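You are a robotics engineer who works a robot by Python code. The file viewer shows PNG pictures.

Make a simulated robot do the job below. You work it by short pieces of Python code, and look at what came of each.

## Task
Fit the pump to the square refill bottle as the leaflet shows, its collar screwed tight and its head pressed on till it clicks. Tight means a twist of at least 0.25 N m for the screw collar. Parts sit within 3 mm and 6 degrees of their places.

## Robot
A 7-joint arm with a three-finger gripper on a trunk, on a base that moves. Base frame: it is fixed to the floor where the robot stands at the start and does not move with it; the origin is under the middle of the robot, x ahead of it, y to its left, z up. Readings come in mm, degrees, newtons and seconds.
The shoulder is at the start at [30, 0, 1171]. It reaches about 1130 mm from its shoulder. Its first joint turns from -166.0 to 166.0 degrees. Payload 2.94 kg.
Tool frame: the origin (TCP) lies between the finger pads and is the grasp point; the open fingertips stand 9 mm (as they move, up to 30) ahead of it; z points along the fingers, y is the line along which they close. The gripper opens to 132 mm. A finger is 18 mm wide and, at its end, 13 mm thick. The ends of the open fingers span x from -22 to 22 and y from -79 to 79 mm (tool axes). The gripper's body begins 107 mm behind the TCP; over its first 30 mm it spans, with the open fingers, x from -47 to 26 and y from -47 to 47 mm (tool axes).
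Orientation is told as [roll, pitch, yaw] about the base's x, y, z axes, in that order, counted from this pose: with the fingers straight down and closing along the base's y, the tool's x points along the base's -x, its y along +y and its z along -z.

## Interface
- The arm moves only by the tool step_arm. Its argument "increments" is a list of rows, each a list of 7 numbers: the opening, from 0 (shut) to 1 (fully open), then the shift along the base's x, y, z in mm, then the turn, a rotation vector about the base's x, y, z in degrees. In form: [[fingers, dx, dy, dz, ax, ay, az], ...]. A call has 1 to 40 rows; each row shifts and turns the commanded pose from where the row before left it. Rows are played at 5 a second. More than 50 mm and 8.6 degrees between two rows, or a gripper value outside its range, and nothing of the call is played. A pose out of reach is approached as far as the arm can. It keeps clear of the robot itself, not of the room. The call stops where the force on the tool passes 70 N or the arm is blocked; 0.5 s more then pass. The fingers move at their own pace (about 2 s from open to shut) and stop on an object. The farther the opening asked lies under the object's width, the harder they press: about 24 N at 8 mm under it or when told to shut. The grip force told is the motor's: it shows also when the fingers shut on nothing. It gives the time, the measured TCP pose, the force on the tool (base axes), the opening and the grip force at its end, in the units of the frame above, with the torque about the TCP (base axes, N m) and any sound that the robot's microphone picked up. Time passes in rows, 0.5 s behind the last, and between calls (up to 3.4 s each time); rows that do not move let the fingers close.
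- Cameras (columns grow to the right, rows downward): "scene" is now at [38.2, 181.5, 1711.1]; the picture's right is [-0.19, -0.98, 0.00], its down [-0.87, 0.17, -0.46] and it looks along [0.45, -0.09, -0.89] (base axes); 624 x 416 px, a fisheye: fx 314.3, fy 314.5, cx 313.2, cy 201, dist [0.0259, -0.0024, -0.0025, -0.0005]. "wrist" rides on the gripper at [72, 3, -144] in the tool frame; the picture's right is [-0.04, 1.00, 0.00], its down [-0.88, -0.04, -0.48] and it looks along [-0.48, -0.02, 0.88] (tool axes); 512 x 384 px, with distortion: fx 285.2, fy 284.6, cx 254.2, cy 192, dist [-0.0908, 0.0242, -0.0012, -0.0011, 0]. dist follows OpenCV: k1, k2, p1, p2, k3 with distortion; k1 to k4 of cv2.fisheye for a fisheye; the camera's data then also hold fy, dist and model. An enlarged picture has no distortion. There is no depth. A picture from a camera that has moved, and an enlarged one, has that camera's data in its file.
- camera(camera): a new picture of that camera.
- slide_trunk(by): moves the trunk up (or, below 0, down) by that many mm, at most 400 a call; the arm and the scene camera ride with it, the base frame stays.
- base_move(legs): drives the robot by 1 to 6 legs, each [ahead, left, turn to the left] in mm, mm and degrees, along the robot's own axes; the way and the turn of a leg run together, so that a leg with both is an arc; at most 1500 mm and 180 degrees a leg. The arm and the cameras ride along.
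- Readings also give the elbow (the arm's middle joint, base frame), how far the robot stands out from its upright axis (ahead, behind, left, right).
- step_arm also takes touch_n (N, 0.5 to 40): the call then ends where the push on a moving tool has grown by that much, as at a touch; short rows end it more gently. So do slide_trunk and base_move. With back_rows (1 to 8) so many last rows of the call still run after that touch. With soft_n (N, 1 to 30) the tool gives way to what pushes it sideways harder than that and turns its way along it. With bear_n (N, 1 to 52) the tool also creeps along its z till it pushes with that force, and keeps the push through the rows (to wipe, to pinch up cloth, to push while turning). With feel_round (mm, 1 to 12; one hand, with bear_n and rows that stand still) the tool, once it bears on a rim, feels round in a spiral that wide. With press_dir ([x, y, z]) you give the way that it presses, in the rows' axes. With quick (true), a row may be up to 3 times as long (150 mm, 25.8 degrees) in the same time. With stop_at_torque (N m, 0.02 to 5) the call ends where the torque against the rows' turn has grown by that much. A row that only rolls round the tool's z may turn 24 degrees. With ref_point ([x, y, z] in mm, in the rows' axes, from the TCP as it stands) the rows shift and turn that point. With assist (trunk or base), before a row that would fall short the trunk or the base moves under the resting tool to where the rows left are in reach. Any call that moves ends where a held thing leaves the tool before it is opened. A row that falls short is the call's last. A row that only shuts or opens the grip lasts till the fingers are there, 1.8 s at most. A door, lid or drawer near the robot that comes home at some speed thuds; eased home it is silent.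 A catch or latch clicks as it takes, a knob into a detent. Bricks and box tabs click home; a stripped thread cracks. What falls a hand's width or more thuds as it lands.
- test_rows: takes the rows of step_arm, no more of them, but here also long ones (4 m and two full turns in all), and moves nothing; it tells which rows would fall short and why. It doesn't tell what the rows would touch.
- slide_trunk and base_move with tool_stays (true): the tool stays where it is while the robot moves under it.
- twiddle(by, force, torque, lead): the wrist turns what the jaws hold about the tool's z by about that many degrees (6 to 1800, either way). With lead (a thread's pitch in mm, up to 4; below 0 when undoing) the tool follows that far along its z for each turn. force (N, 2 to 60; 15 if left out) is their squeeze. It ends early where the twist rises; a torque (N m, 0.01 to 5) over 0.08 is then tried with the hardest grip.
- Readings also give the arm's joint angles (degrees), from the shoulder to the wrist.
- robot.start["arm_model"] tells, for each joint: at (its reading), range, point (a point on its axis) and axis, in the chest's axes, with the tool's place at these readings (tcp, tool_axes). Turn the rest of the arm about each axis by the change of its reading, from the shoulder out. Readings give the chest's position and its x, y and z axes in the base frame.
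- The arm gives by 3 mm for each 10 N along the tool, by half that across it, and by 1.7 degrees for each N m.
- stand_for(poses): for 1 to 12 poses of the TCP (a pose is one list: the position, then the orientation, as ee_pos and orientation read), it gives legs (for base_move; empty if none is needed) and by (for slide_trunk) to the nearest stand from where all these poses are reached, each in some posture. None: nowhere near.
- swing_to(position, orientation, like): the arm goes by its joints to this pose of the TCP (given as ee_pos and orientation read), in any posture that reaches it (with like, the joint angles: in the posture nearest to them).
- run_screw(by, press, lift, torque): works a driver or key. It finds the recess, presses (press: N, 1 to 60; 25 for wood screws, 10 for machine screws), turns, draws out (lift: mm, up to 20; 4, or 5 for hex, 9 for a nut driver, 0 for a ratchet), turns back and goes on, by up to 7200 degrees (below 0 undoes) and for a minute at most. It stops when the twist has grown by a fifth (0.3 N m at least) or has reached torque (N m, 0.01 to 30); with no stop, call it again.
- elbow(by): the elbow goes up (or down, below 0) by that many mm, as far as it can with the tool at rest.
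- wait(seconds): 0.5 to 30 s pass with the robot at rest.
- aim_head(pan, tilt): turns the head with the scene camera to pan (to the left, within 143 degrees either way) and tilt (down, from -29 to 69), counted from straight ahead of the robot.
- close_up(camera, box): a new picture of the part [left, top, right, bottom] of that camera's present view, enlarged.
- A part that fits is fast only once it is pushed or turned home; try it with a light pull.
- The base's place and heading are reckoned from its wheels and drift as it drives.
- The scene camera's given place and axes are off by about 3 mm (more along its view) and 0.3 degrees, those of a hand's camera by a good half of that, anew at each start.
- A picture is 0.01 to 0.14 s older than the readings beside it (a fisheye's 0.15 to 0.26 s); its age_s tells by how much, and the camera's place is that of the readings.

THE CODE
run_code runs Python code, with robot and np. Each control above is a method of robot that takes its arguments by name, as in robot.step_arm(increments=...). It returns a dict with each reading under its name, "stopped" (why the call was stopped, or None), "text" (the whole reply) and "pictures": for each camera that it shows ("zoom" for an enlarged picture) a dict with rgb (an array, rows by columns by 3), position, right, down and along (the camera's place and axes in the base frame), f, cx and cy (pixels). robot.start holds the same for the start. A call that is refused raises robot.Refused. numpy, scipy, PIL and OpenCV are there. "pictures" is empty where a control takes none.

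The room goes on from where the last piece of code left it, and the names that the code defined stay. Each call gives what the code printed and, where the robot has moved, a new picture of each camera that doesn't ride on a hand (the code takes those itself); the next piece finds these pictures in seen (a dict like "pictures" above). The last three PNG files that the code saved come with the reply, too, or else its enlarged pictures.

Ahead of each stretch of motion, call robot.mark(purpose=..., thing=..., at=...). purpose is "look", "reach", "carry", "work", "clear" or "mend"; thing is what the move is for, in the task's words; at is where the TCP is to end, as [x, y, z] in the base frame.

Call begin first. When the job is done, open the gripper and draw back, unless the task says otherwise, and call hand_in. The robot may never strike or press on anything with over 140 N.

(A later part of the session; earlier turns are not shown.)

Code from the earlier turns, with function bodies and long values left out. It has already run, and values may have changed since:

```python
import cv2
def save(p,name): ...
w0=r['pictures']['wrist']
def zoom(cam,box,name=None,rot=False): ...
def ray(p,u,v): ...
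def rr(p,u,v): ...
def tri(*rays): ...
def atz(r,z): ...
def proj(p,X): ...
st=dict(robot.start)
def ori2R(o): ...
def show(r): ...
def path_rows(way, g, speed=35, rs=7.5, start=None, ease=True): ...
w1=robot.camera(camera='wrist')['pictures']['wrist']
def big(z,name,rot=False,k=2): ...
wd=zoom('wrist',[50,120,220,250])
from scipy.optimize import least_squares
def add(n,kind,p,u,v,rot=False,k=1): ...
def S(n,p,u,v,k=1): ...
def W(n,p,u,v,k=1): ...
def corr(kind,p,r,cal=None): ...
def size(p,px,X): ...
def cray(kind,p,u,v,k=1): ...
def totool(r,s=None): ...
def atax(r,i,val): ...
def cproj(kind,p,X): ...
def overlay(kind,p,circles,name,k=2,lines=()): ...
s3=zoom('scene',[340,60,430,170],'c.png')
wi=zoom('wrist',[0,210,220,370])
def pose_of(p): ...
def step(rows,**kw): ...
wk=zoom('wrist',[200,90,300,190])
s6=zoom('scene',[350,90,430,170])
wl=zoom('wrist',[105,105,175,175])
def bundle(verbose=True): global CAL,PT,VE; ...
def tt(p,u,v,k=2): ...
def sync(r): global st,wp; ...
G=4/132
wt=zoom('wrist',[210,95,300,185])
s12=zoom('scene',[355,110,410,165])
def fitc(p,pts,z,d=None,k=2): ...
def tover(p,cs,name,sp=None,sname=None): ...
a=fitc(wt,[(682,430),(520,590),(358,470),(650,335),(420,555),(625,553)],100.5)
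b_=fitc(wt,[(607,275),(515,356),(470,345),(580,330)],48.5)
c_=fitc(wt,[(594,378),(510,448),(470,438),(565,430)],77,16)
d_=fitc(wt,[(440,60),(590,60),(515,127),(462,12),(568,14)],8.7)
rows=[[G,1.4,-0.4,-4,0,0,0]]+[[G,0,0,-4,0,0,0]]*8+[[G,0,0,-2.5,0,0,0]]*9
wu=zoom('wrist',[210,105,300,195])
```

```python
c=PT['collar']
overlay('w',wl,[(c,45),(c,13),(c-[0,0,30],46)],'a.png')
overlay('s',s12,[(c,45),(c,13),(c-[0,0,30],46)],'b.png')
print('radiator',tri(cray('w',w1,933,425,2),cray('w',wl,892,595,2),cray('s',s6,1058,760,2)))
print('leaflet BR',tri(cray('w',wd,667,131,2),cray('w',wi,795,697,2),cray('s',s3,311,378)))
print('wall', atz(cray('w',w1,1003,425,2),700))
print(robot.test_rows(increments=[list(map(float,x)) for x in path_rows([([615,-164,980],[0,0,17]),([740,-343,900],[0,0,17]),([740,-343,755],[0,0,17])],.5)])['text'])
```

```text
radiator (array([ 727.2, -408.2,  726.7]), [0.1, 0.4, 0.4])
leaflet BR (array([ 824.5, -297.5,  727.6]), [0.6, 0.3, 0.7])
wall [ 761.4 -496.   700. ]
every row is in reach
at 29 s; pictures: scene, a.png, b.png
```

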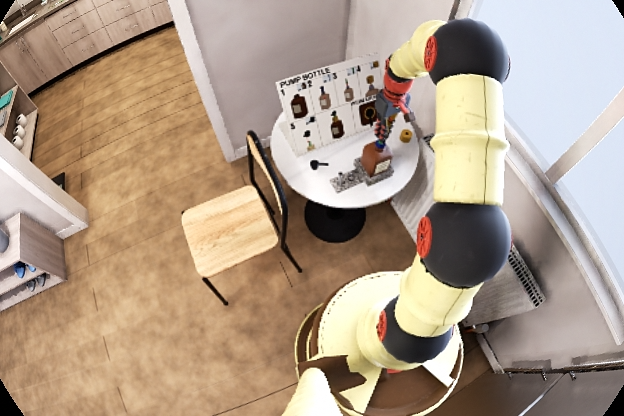

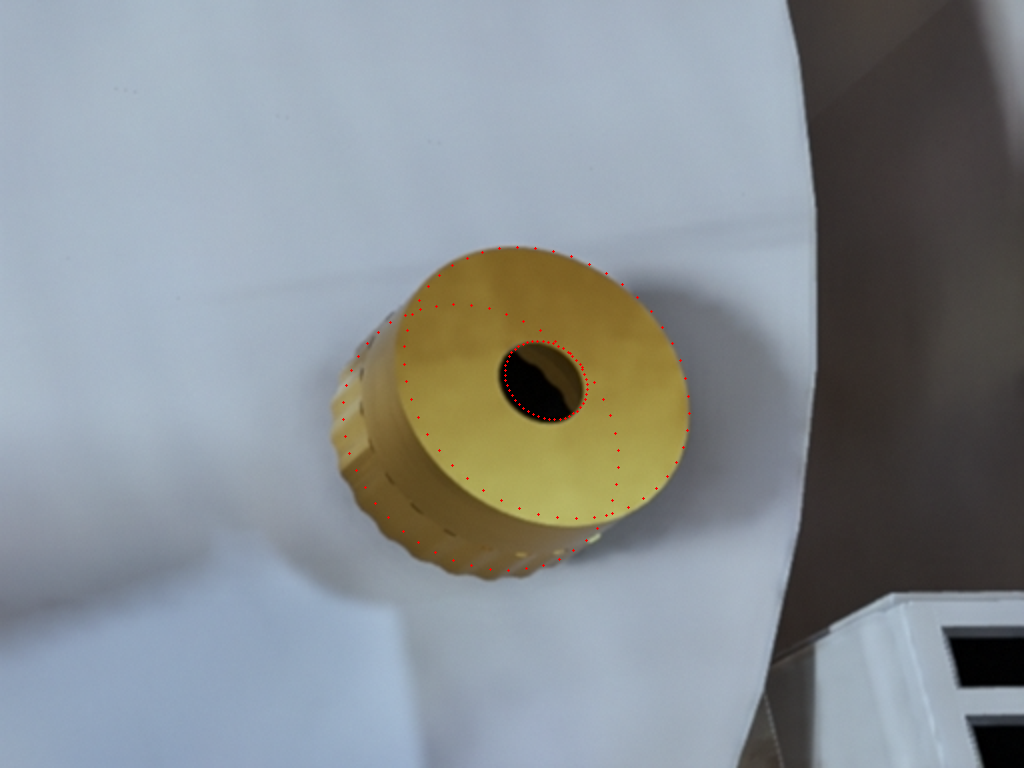

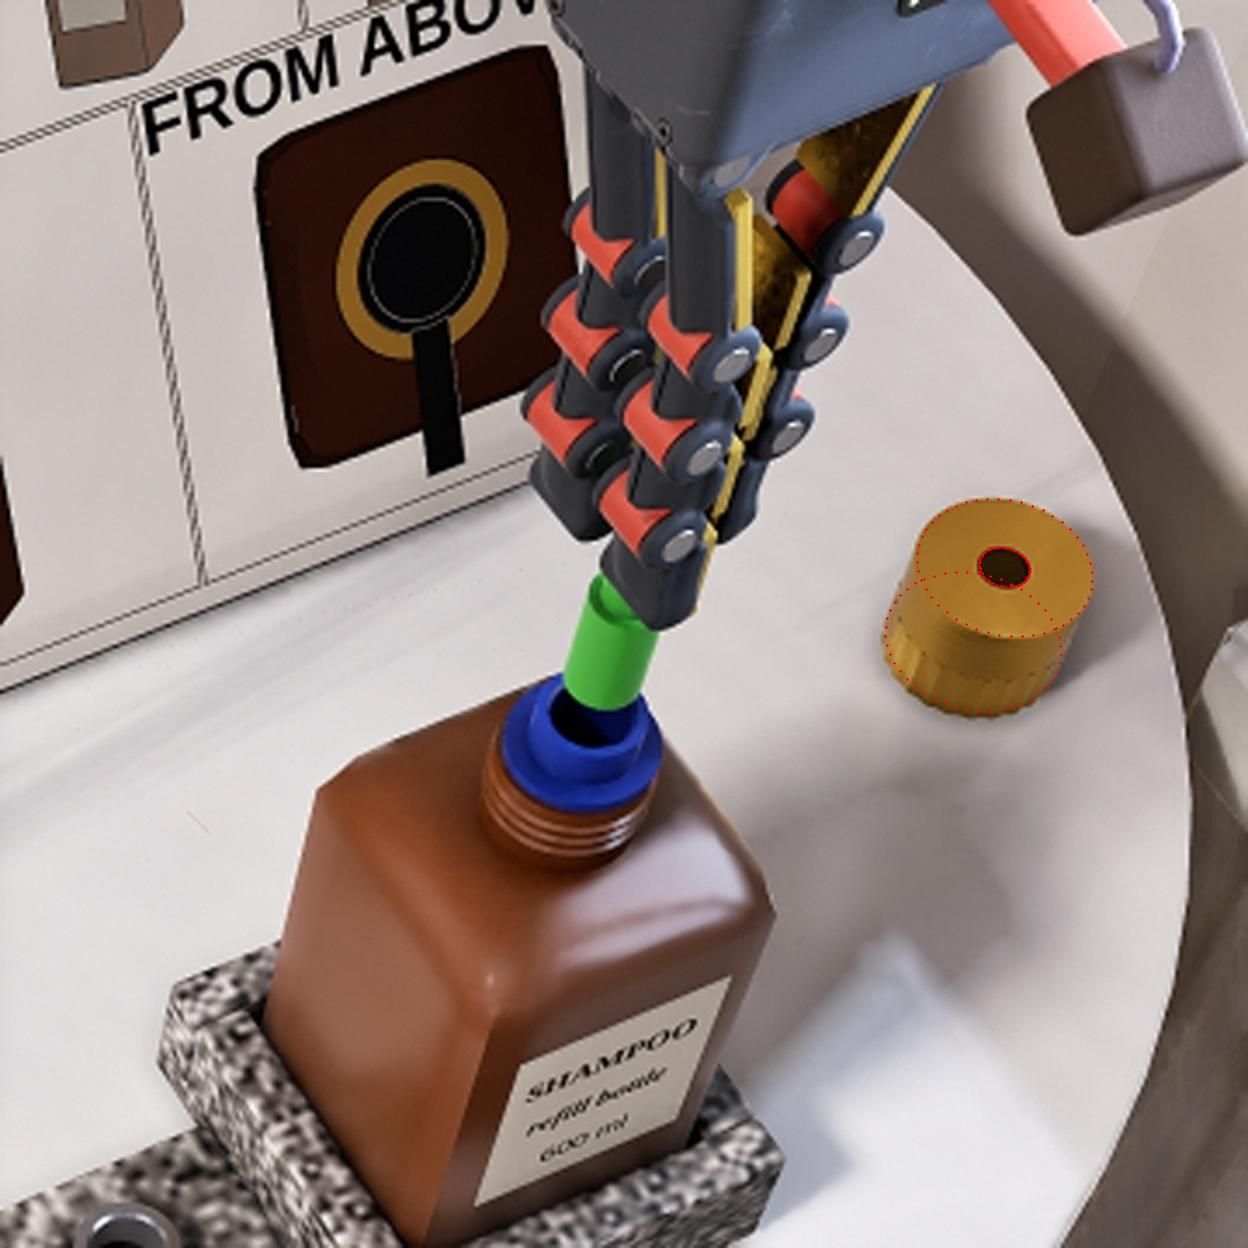

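```python
robot.mark(purpose='clear',thing='pump stem',at=[615,-164,970])
r=step([[24/132,0,0,0,0,0,0]])
robot.mark(purpose='reach',thing='collar',at=[740.5,-343,762])
r=step(path_rows([([615.5,-164,966],[0,0,17]),([632,-188,976],[0,0,17]),([680,-256,955],[0,0,17]),([727,-324,880],[0,0,17]),([740.5,-343,825],[0,0,17]),([740.5,-343,795],[0,0,17])],62/132,speed=32))
wv=zoom('wrist',[195,85,315,205]); overlay('w',wv,[(c,46),(c,13)],'a.png')
big(wp,'b.png',True)
s14=zoom('scene',[355,110,410,165],'c.png')
```

```text
{'clock': 30.2, 'stopped': None, 'ee_pos': [615.4, -163.9, 942.5], 'orientation': [-0.1, 0.2, 16.8], 'force': [0.0, 0.2, -0.5], 'moment': [0.01, -0.01, -0.02], 'grip_width': 24.5, 'gripper_force': 0.1, 'joint angles': [15.7, 22.1, 30.2, 83.7, -0.1, 44.0, -32.4]}
  | mean force: [0.05, 0.14, 0.14]
  | joints allow a turn about the tool's z of: [200.0, -140.0]
   mean pose [ 614.9 -163.6  941.9] [-0.02  0.25 16.78]
{'clock': 33.1, 'stopped': None, 'ee_pos': [741.6, -343.4, 794.3], 'orientation': [0.1, -0.2, 17.2], 'force': [-0.2, -0.7, 0.1], 'moment': [0.0, 0.04, 0.01], 'grip_width': 62.3, 'gripper_force': 0.0, 'joint angles': [26.0, 61.4, 18.1, 46.5, 0.3, 53.4, -43.4]}
  | joints allow a turn about the tool's z of: [210.0, -130.0]
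   mean pose [ 741.4 -343.4  794.6] [ 0.07 -0.19 17.22]
at 33 s; pictures: scene, a.png, b.png, c.png
```

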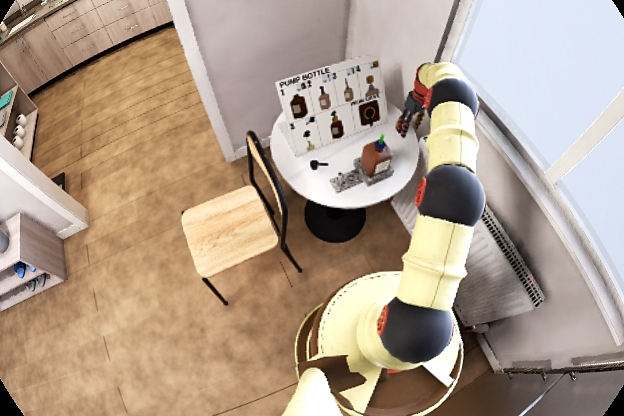

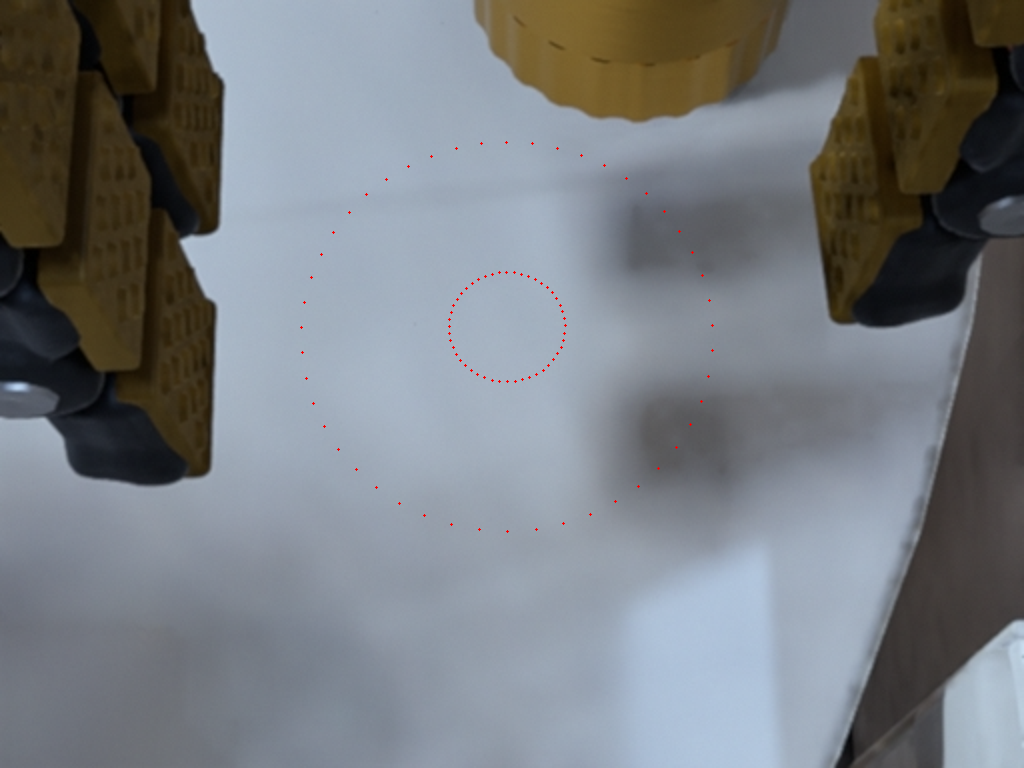

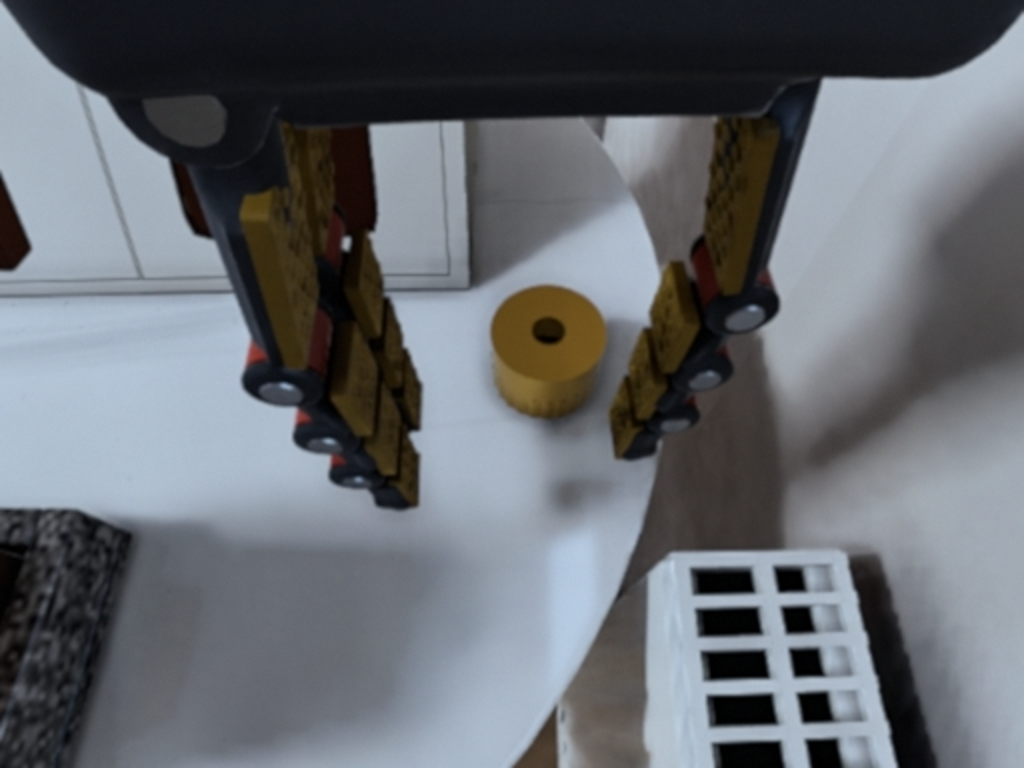

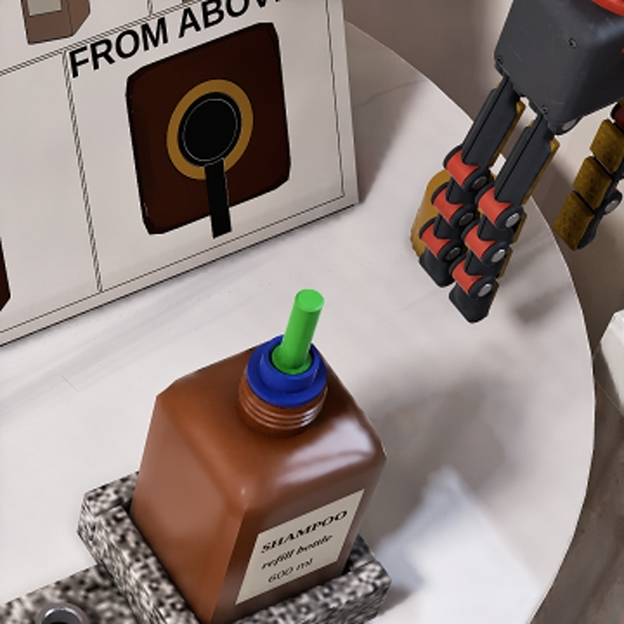

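```python
ww=zoom('wrist',[175,150,305,280]); big(ww,'a.png',True)
s15=zoom('scene',[375,105,430,160]); big(s15,'b.png')
print(atz(cray('w',wp,548,330,2),750))
w3=robot.camera(camera='wrist')['pictures']['wrist']
print(np.abs(cv2.blur(w3['rgb'].astype(float),(5,5))-cv2.blur(wp['rgb'].astype(float),(5,5))).max())
print('leaflet corner',atz(cray('w',wp,469,288,2),727.6))
```

```text
[ 797.6 -343.2  750. ]
165.52
leaflet corner [ 826.1 -300.   727.6]
at 33 s; pictures: a.png, b.png
```

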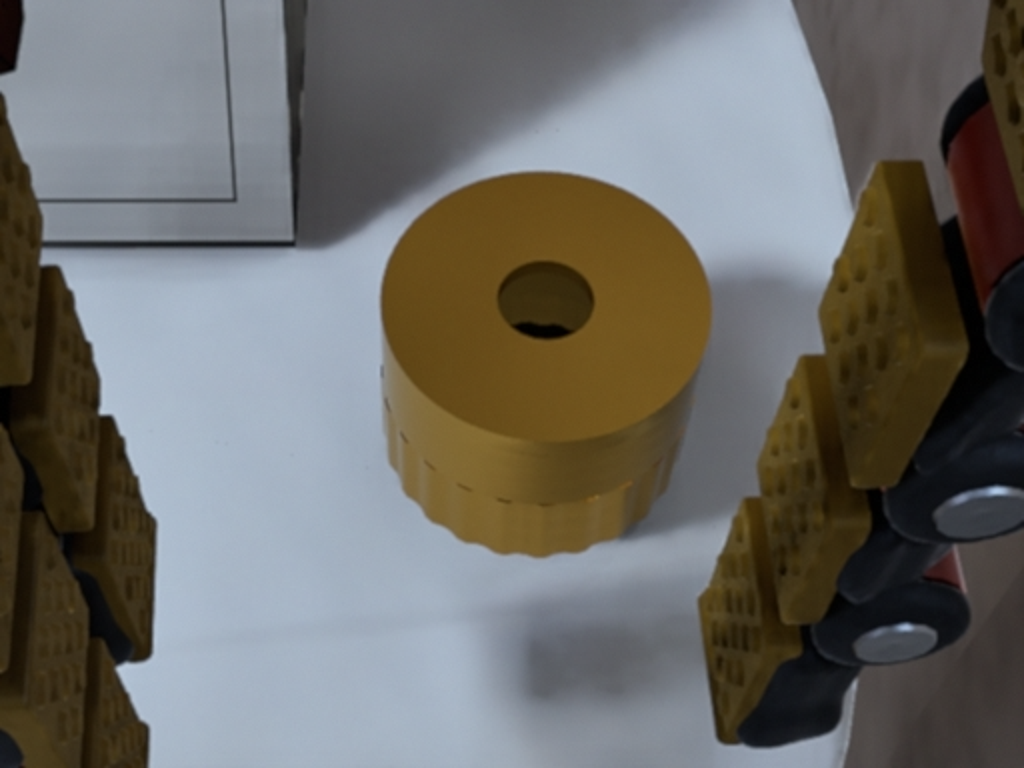

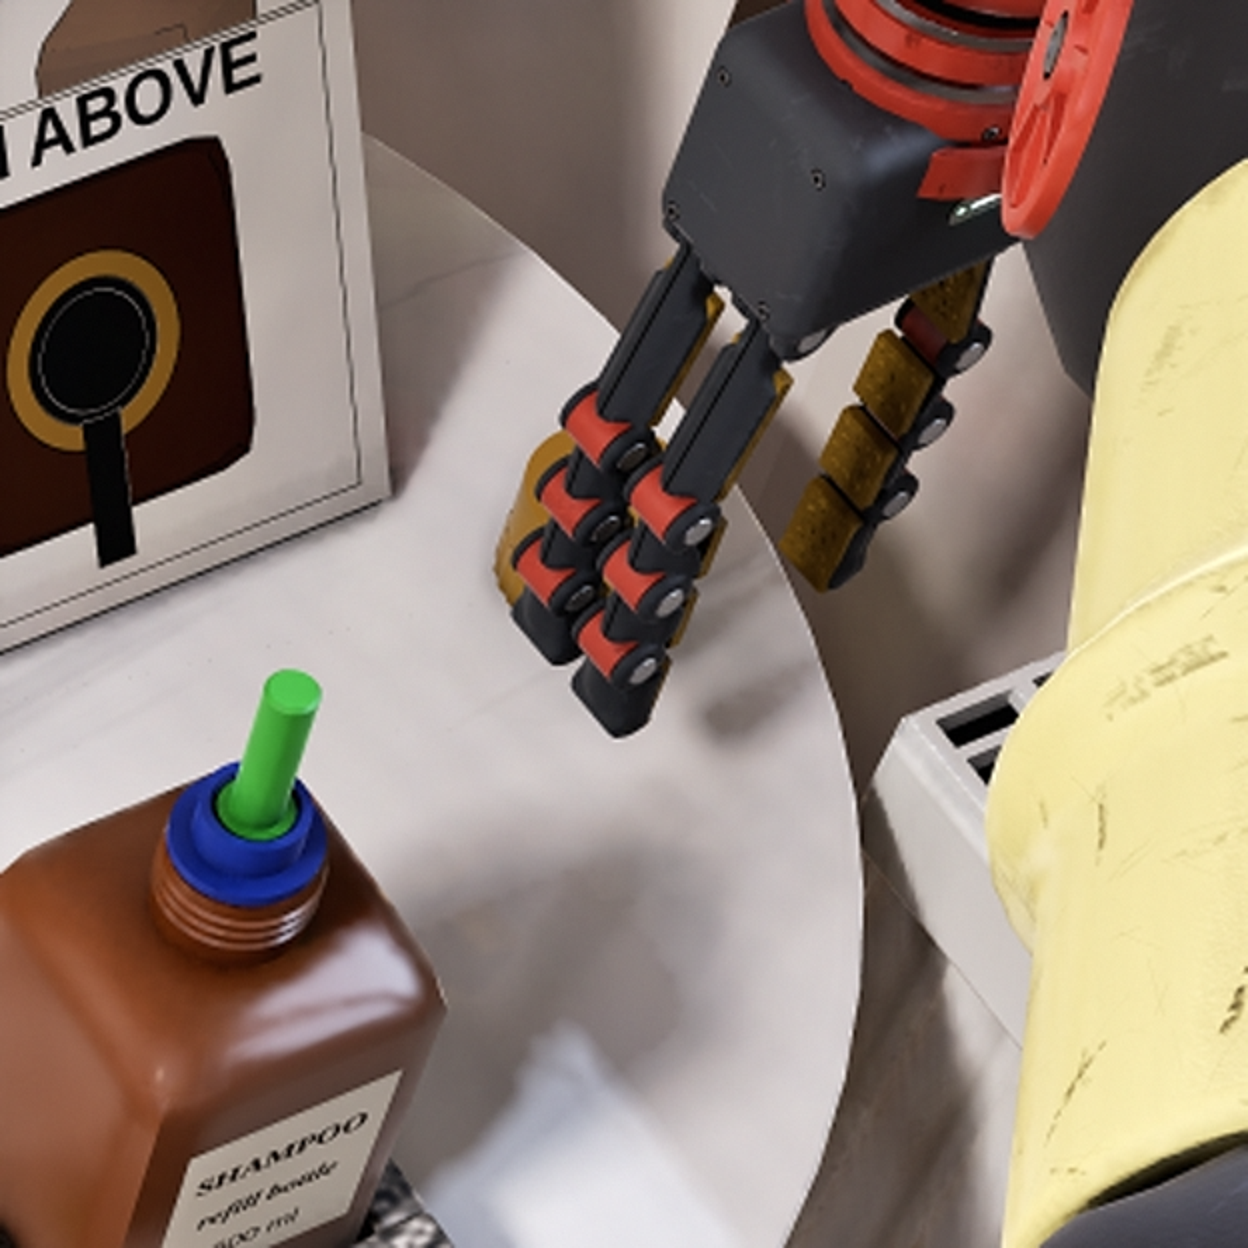

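```python
w4=robot.camera(camera='wrist')['pictures']['wrist']
print(np.abs(cv2.blur(w3['rgb'].astype(float),(5,5))-cv2.blur(w4['rgb'].astype(float),(5,5))).max())
wx=zoom('wrist',[175,150,305,280])
for z in (42,44.6,47): print(z,fitc(wx,[(381,298),(711,308),(546,171),(546,441),(430,208),(665,398)],z))
c=atz(cray('w',wx,546,299.5,2),750); print(c)
overlay('w',wx,[(c,46),(c,13),(c-[0,0,30],47)],'a.png')
overlay('s',s15,[(c,46),(c,13),(c-[0,0,30],47)],'b.png')
print(robot.test_rows(increments=[list(map(float,x)) for x in path_rows([([c[0],c[1],790],[0,0,17]),([c[0],c[1],755],[0,0,17])],.5)])['text'])
```

```text
11.720000000000027
42 (array([-62.7 , -19.81]), np.float64(45.3), np.float64(0.33))
44.6 (array([-64.57, -20.12]), np.float64(45.92), np.float64(0.33))
47 (array([-66.29, -20.41]), np.float64(46.5), np.float64(0.34))
[ 809.3 -343.5  750. ]
every row is in reach
at 33 s; pictures: scene, a.png, b.png
```

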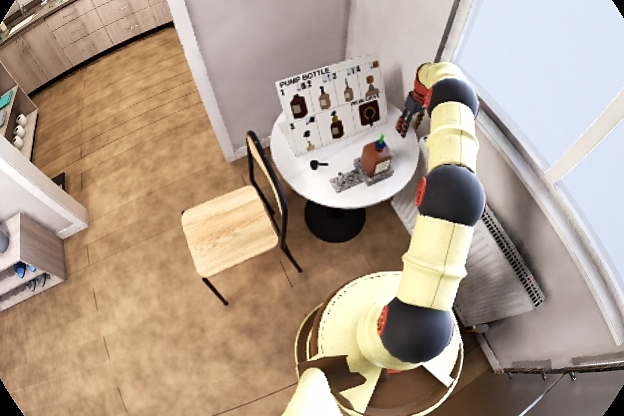

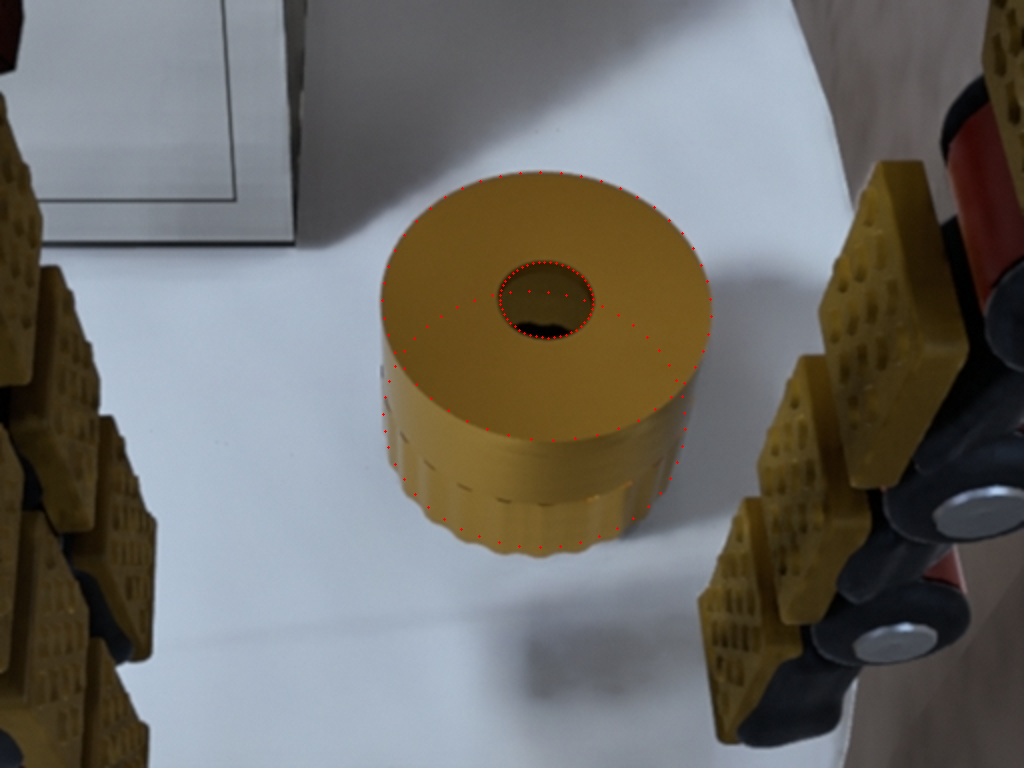

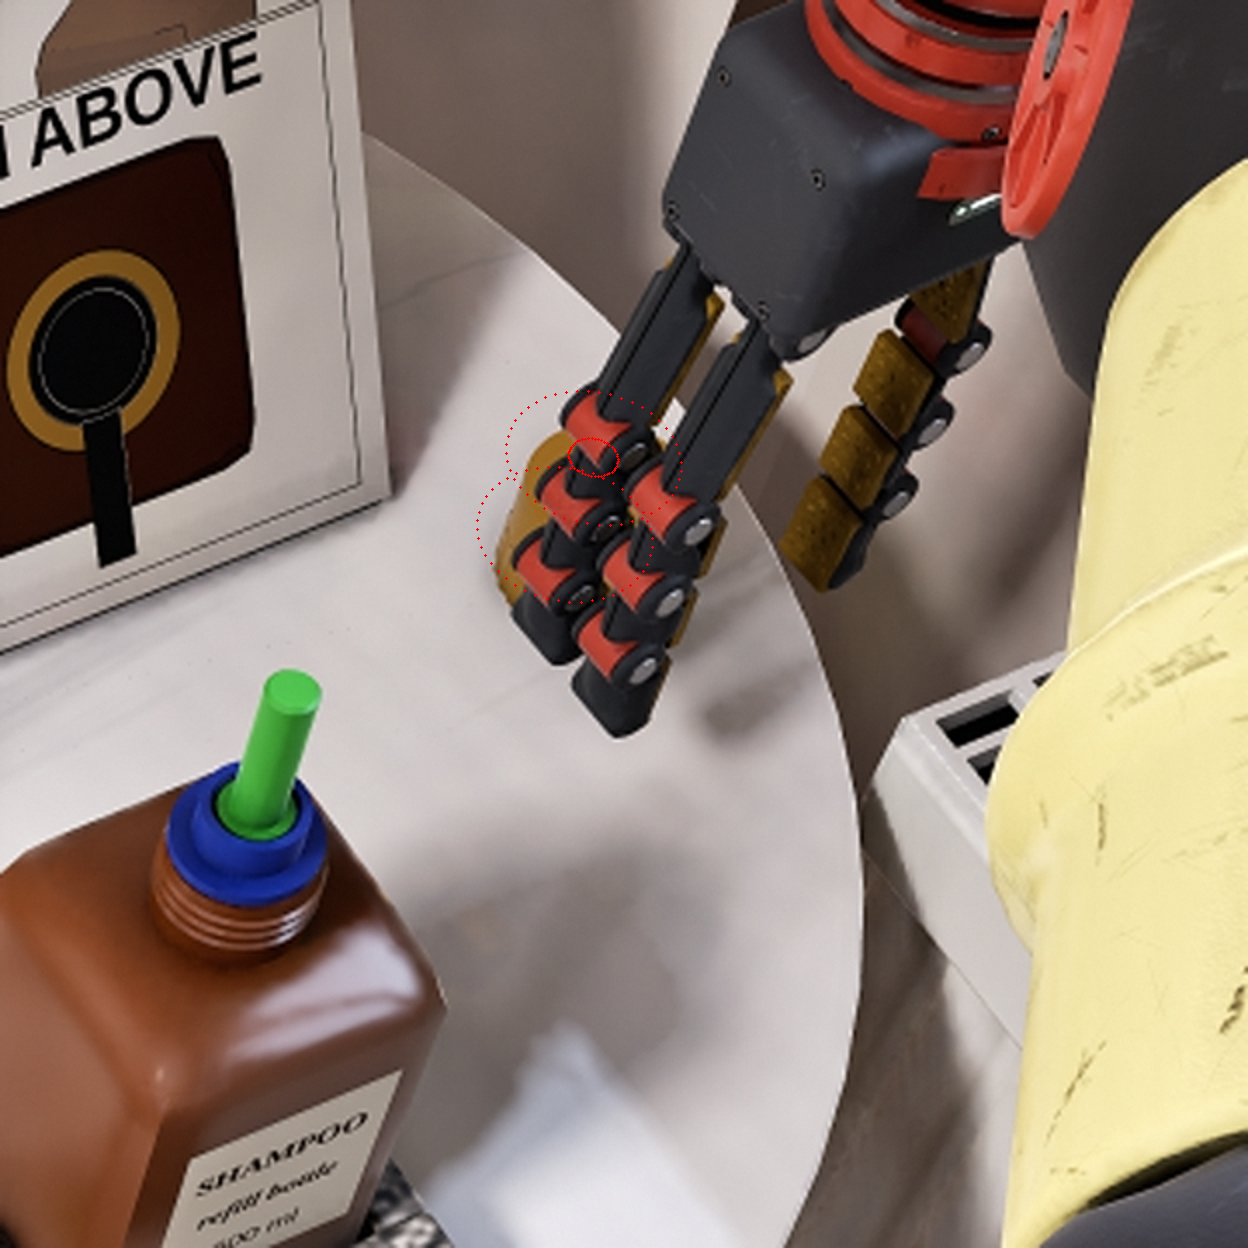

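```python
robot.mark(purpose='reach',thing='collar',at=[809,-343,760])
r=step(path_rows([([808.5,-343,790],[0,0,45])],62/132,speed=20,rs=7))
wy=zoom('wrist',[185,85,325,225]); overlay('w',wy,[(c,46),(c,13)],'a.png')
big(wp,'b.png',True)
s16=zoom('scene',[375,100,430,155],'c.png')
```

```text
{'clock': 35.6, 'stopped': None, 'ee_pos': [808.3, -342.2, 789.3], 'orientation': [-0.2, 0.0, 44.7], 'force': [-1.0, -0.3, 0.2], 'moment': [-0.01, -0.03, 0.0], 'grip_width': 62.3, 'gripper_force': 0.1, 'joint angles': [23.9, 79.5, 5.8, 27.8, 0.1, 66.4, -68.7]}
  | joints allow a turn about the tool's z of: [240.0, -100.0]
   mean pose [ 807.6 -342.5  789.2] [-0.09 -0.05 44.71]
at 36 s; pictures: scene, a.png, b.png, c.png
```

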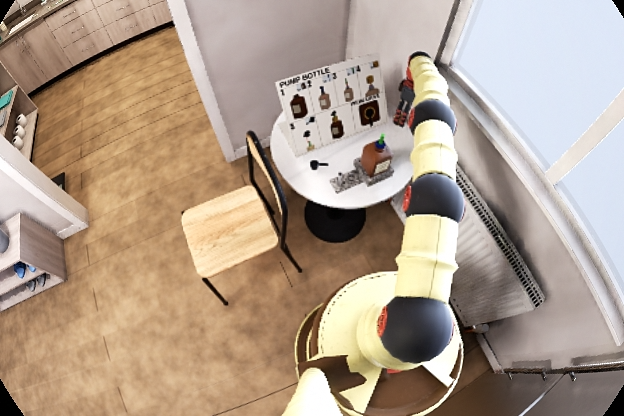

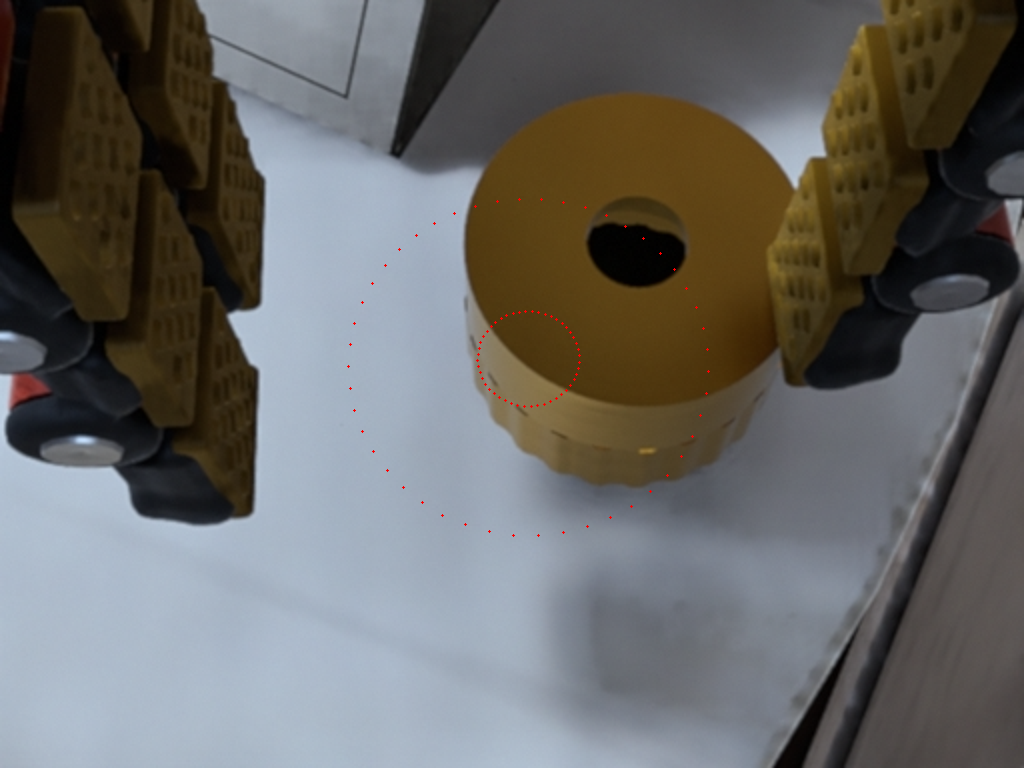

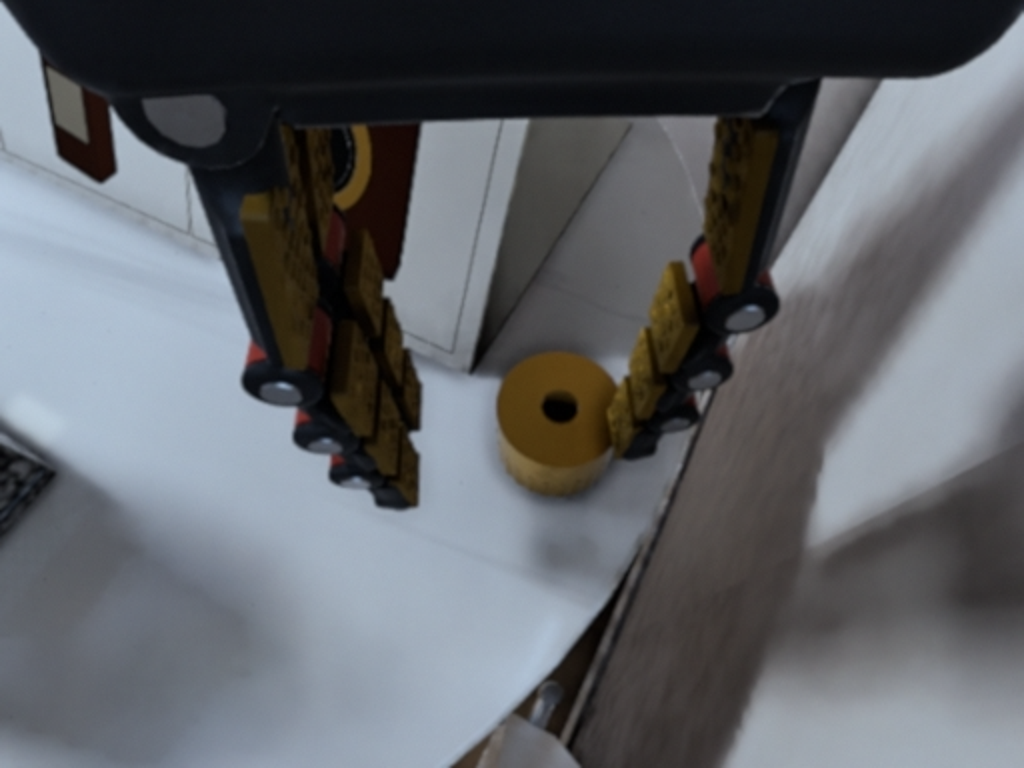

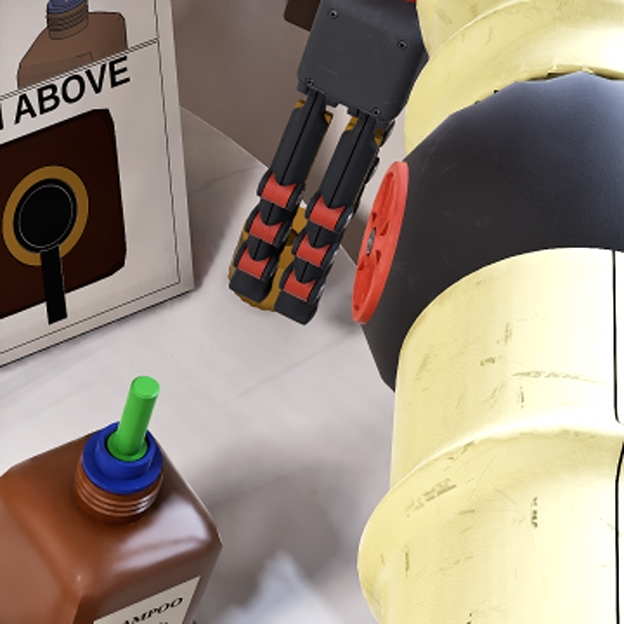

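```python
w5=robot.camera(camera='wrist')['pictures']['wrist']
print('ages',wp['age_s'],w5['age_s'],np.abs(cv2.blur(w5['rgb'].astype(float),(5,5))-cv2.blur(wp['rgb'].astype(float),(5,5))).max())
t=atax(tt(wy,636.5,241.5),2,39.2); print(t, fitc(wy,[(464,240),(630,93),(640,406),(790,180),(510,133),(515,353),(760,365)],39.2))
R=ori2R(st['orientation']); c=st['ee_pos']+R@(t+[1,1,0]); print(c)
print('leaflet corner (tool)',atax(tt(wy,396,156),2,789.2-724))
for z in (755,):
    print(robot.test_rows(increments=[list(map(float,x)) for x in path_rows([([c[0],c[1],785],[0,0,50]),([c[0],c[1],z],[0,0,50])],.5,speed=12)])['text'])
print(robot.stand_for(poses=[[c[0],c[1],755,0,0,50],[615,-164,1010,0,0,50],[615,-164,910,0,0,50],[667,49,755,0,0,70]])['text'])
```

```text
ages 0.109 0.109 15.319999999999993
[-17.  -17.5  39.2] (array([-17.27, -17.53]), np.float64(46.35), np.float64(0.44))
[ 830.65850527 -342.96821359  750.00062169]
leaflet corner (tool) [-46.   16.1  65.2]
would fall short: row 2, 3 (row 2: the arm is stretched; short by 3.0 mm and 1.0 degrees; no clear posture reaches the last pose from here; it does with the base 100.0 mm ahead and 0.0 to the left; it does with the tool turned by [-19.0, -23.0, 0.0] degrees about the base axes; with assist the robot looks for a place from which the rows are in reach)
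legs: [[150.0, -150.0, 0.0]]
by: 0.0
at 36 s; pictures: scene
```

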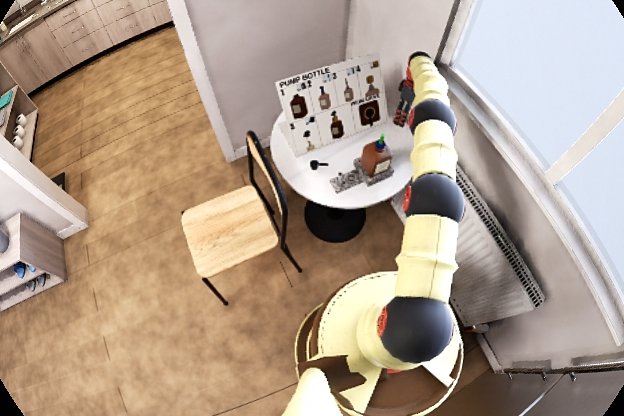

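```python
sf=zoom('scene',[260,170,460,330]); big(sf,'a.png')
sp=seen['scene']
for n,(u,v) in dict(chairleg=(300,270),tablefoot=(338,243),rad=(432,272)).items(): print(n,atz(cray('s',sp,u,v),0))
```

```text
chairleg [482.2 165.    0. ]
tablefoot [596.9 -76.6  -0. ]
rad [ 308.  -572.8    0. ]
at 36 s; pictures: a.png
```

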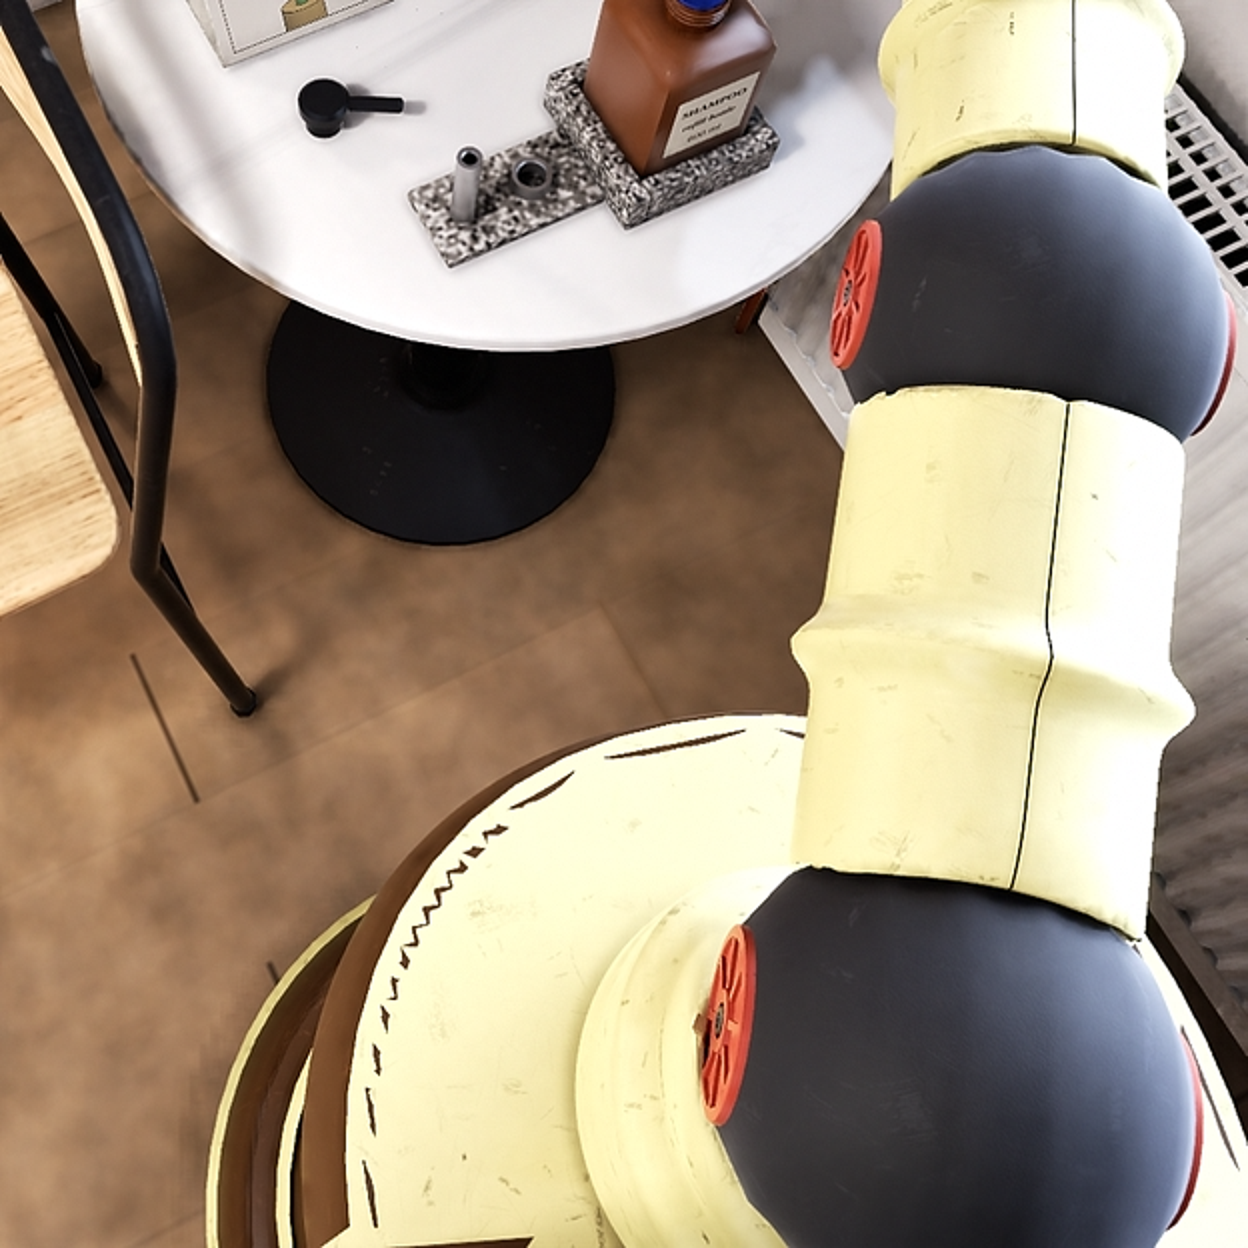

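```python
sg=zoom('scene',[400,20,520,140]); big(sg,'a.png')
wfull=dict(w0); wfull.update({k:wk[k] for k in ('position','right','down','along')})
ry=cray('w',wfull,1002,224,2)
print(tri(ry,cray('s',sp,441,66)))
for z in (900,950,1000,1050): X=atz(ry,z); print(X,cproj('s',sg,X)*2)
```

```text
(array([ 987.5, -543.1,  877.6]), [28.5, 28.5])
[ 950.4 -485.4  900. ] [249.59721021 664.03585231]
[ 887.1 -438.   950. ] [242.78060956 674.71311509]
[ 823.7 -390.6 1000. ] [235.0167472  687.13423601]
[ 760.3 -343.1 1050. ] [225.77835666 701.60313625]
at 36 s; pictures: a.png
```

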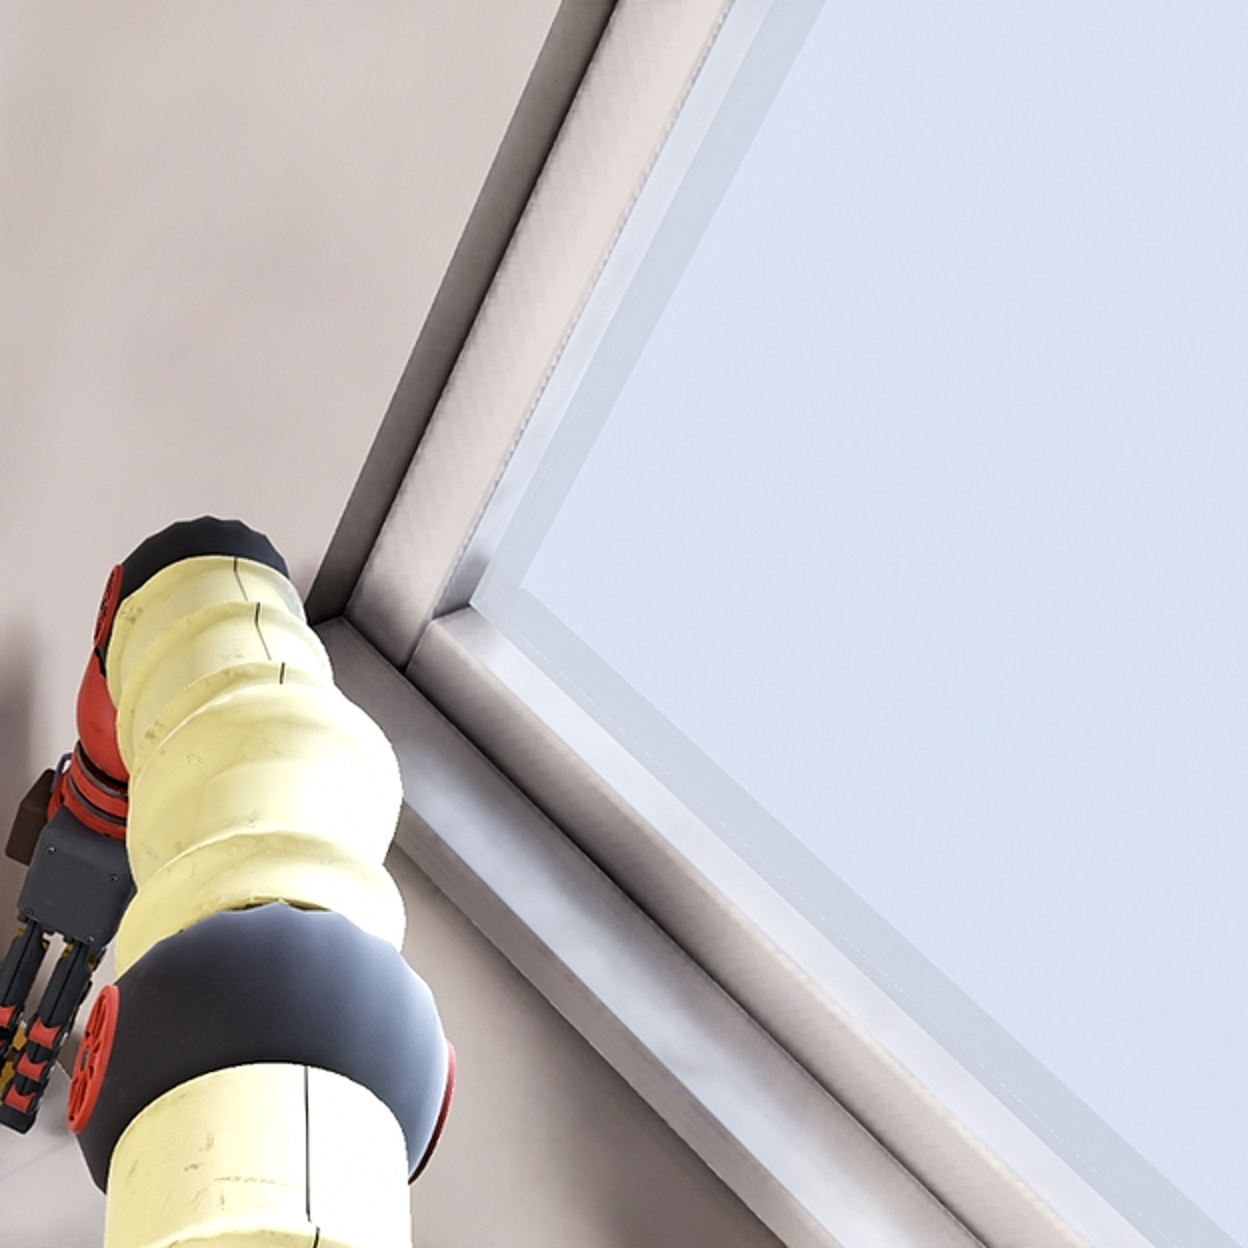

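```python
n=np.array([-np.sin(np.radians(17)),np.cos(np.radians(17)),0])
for u,v in [(818,490),(742,766)]:
    X=atz(cray('w',wp,u,v,2),0); print('floor/wall',X,(X-c)@n)
wf2=dict(w0); wf2.update({k:wx[k] for k in ('position','right','down','along')})
for u,v in [(672,553),(845,552),(895,760)]:
    X=atz(cray('w',wf2,u,v,2),727); print('rad',X,(X-c)@n)
for wd_ in (-125,-140,-155):
    o,d=cray('s',sg,311,624,2); X=o+d*((c-o)@n+wd_)/(d@n)
    A=atz(cray('s',sg,402,815,2),X[2]);B=atz(cray('s',sg,876,1247,2),X[2]); print(wd_,X.round(),A,B,(A-c)@n,(B-c)@n,(atz(ry,X[2]-25)-c)@n)
```

```text
floor/wall [1324.5 -585.5    0. ] -376.31958049578003
floor/wall [ 886.7 -706.8    0. ] -364.31901506648205
rad [ 728.4 -407.6  727. ] -31.91019122473265
rad [ 744.4 -471.9  727. ] -98.07853430871957
rad [ 678.5 -489.3  727. ] -95.45094172124807
-125 [ 880. -459.  983.] [ 744.8 -449.8  982.6] [ 468.2 -543.4  982.6] -77.06114788382561 -85.70125951565672 -97.65984556676284
-140 [ 894. -470.  970.] [ 757.2 -460.8  969.8] [ 475.7 -556.1  969.8] -91.20590933798097 -100.03911770180784 -113.96755473042388
-155 [ 909. -481.  957.] [ 769.6 -471.8  957.1] [ 483.2 -568.7  957.1] -105.35067079213628 -114.28134541236263 -130.27526389408496
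at 36 s; pictures: none, as the robot has not moved
```

```python
robot.mark(purpose='reach',thing='collar',at=[830.6,-343,757])
r=robot.base_move(legs=[[70,0,0]],tool_stays=True); show(r); sync(r); print(r['robot x, y, heading'])
wy=zoom('wrist',[185,85,325,225]); overlay('w',wy,[(c,46),(c,13)],'a.png')
```

```text
{'clock': 38.0, 'stopped': None, 'ee_pos': [806.6, -342.8, 788.9], 'orientation': [-0.1, -0.1, 44.7], 'force': [-0.1, 0.3, -0.7], 'moment': [0.0, 0.01, 0.0], 'grip_width': 62.3, 'gripper_force': 0.0, 'joint angles': [26.0, 60.8, 18.9, 47.2, 0.1, 52.6, -70.8]}
   mean pose [ 806.  -343.   789.4] [-0.07 -0.11 44.75]
[70.2, -2.1, -0.2]
at 38 s; pictures: scene, a.png
```

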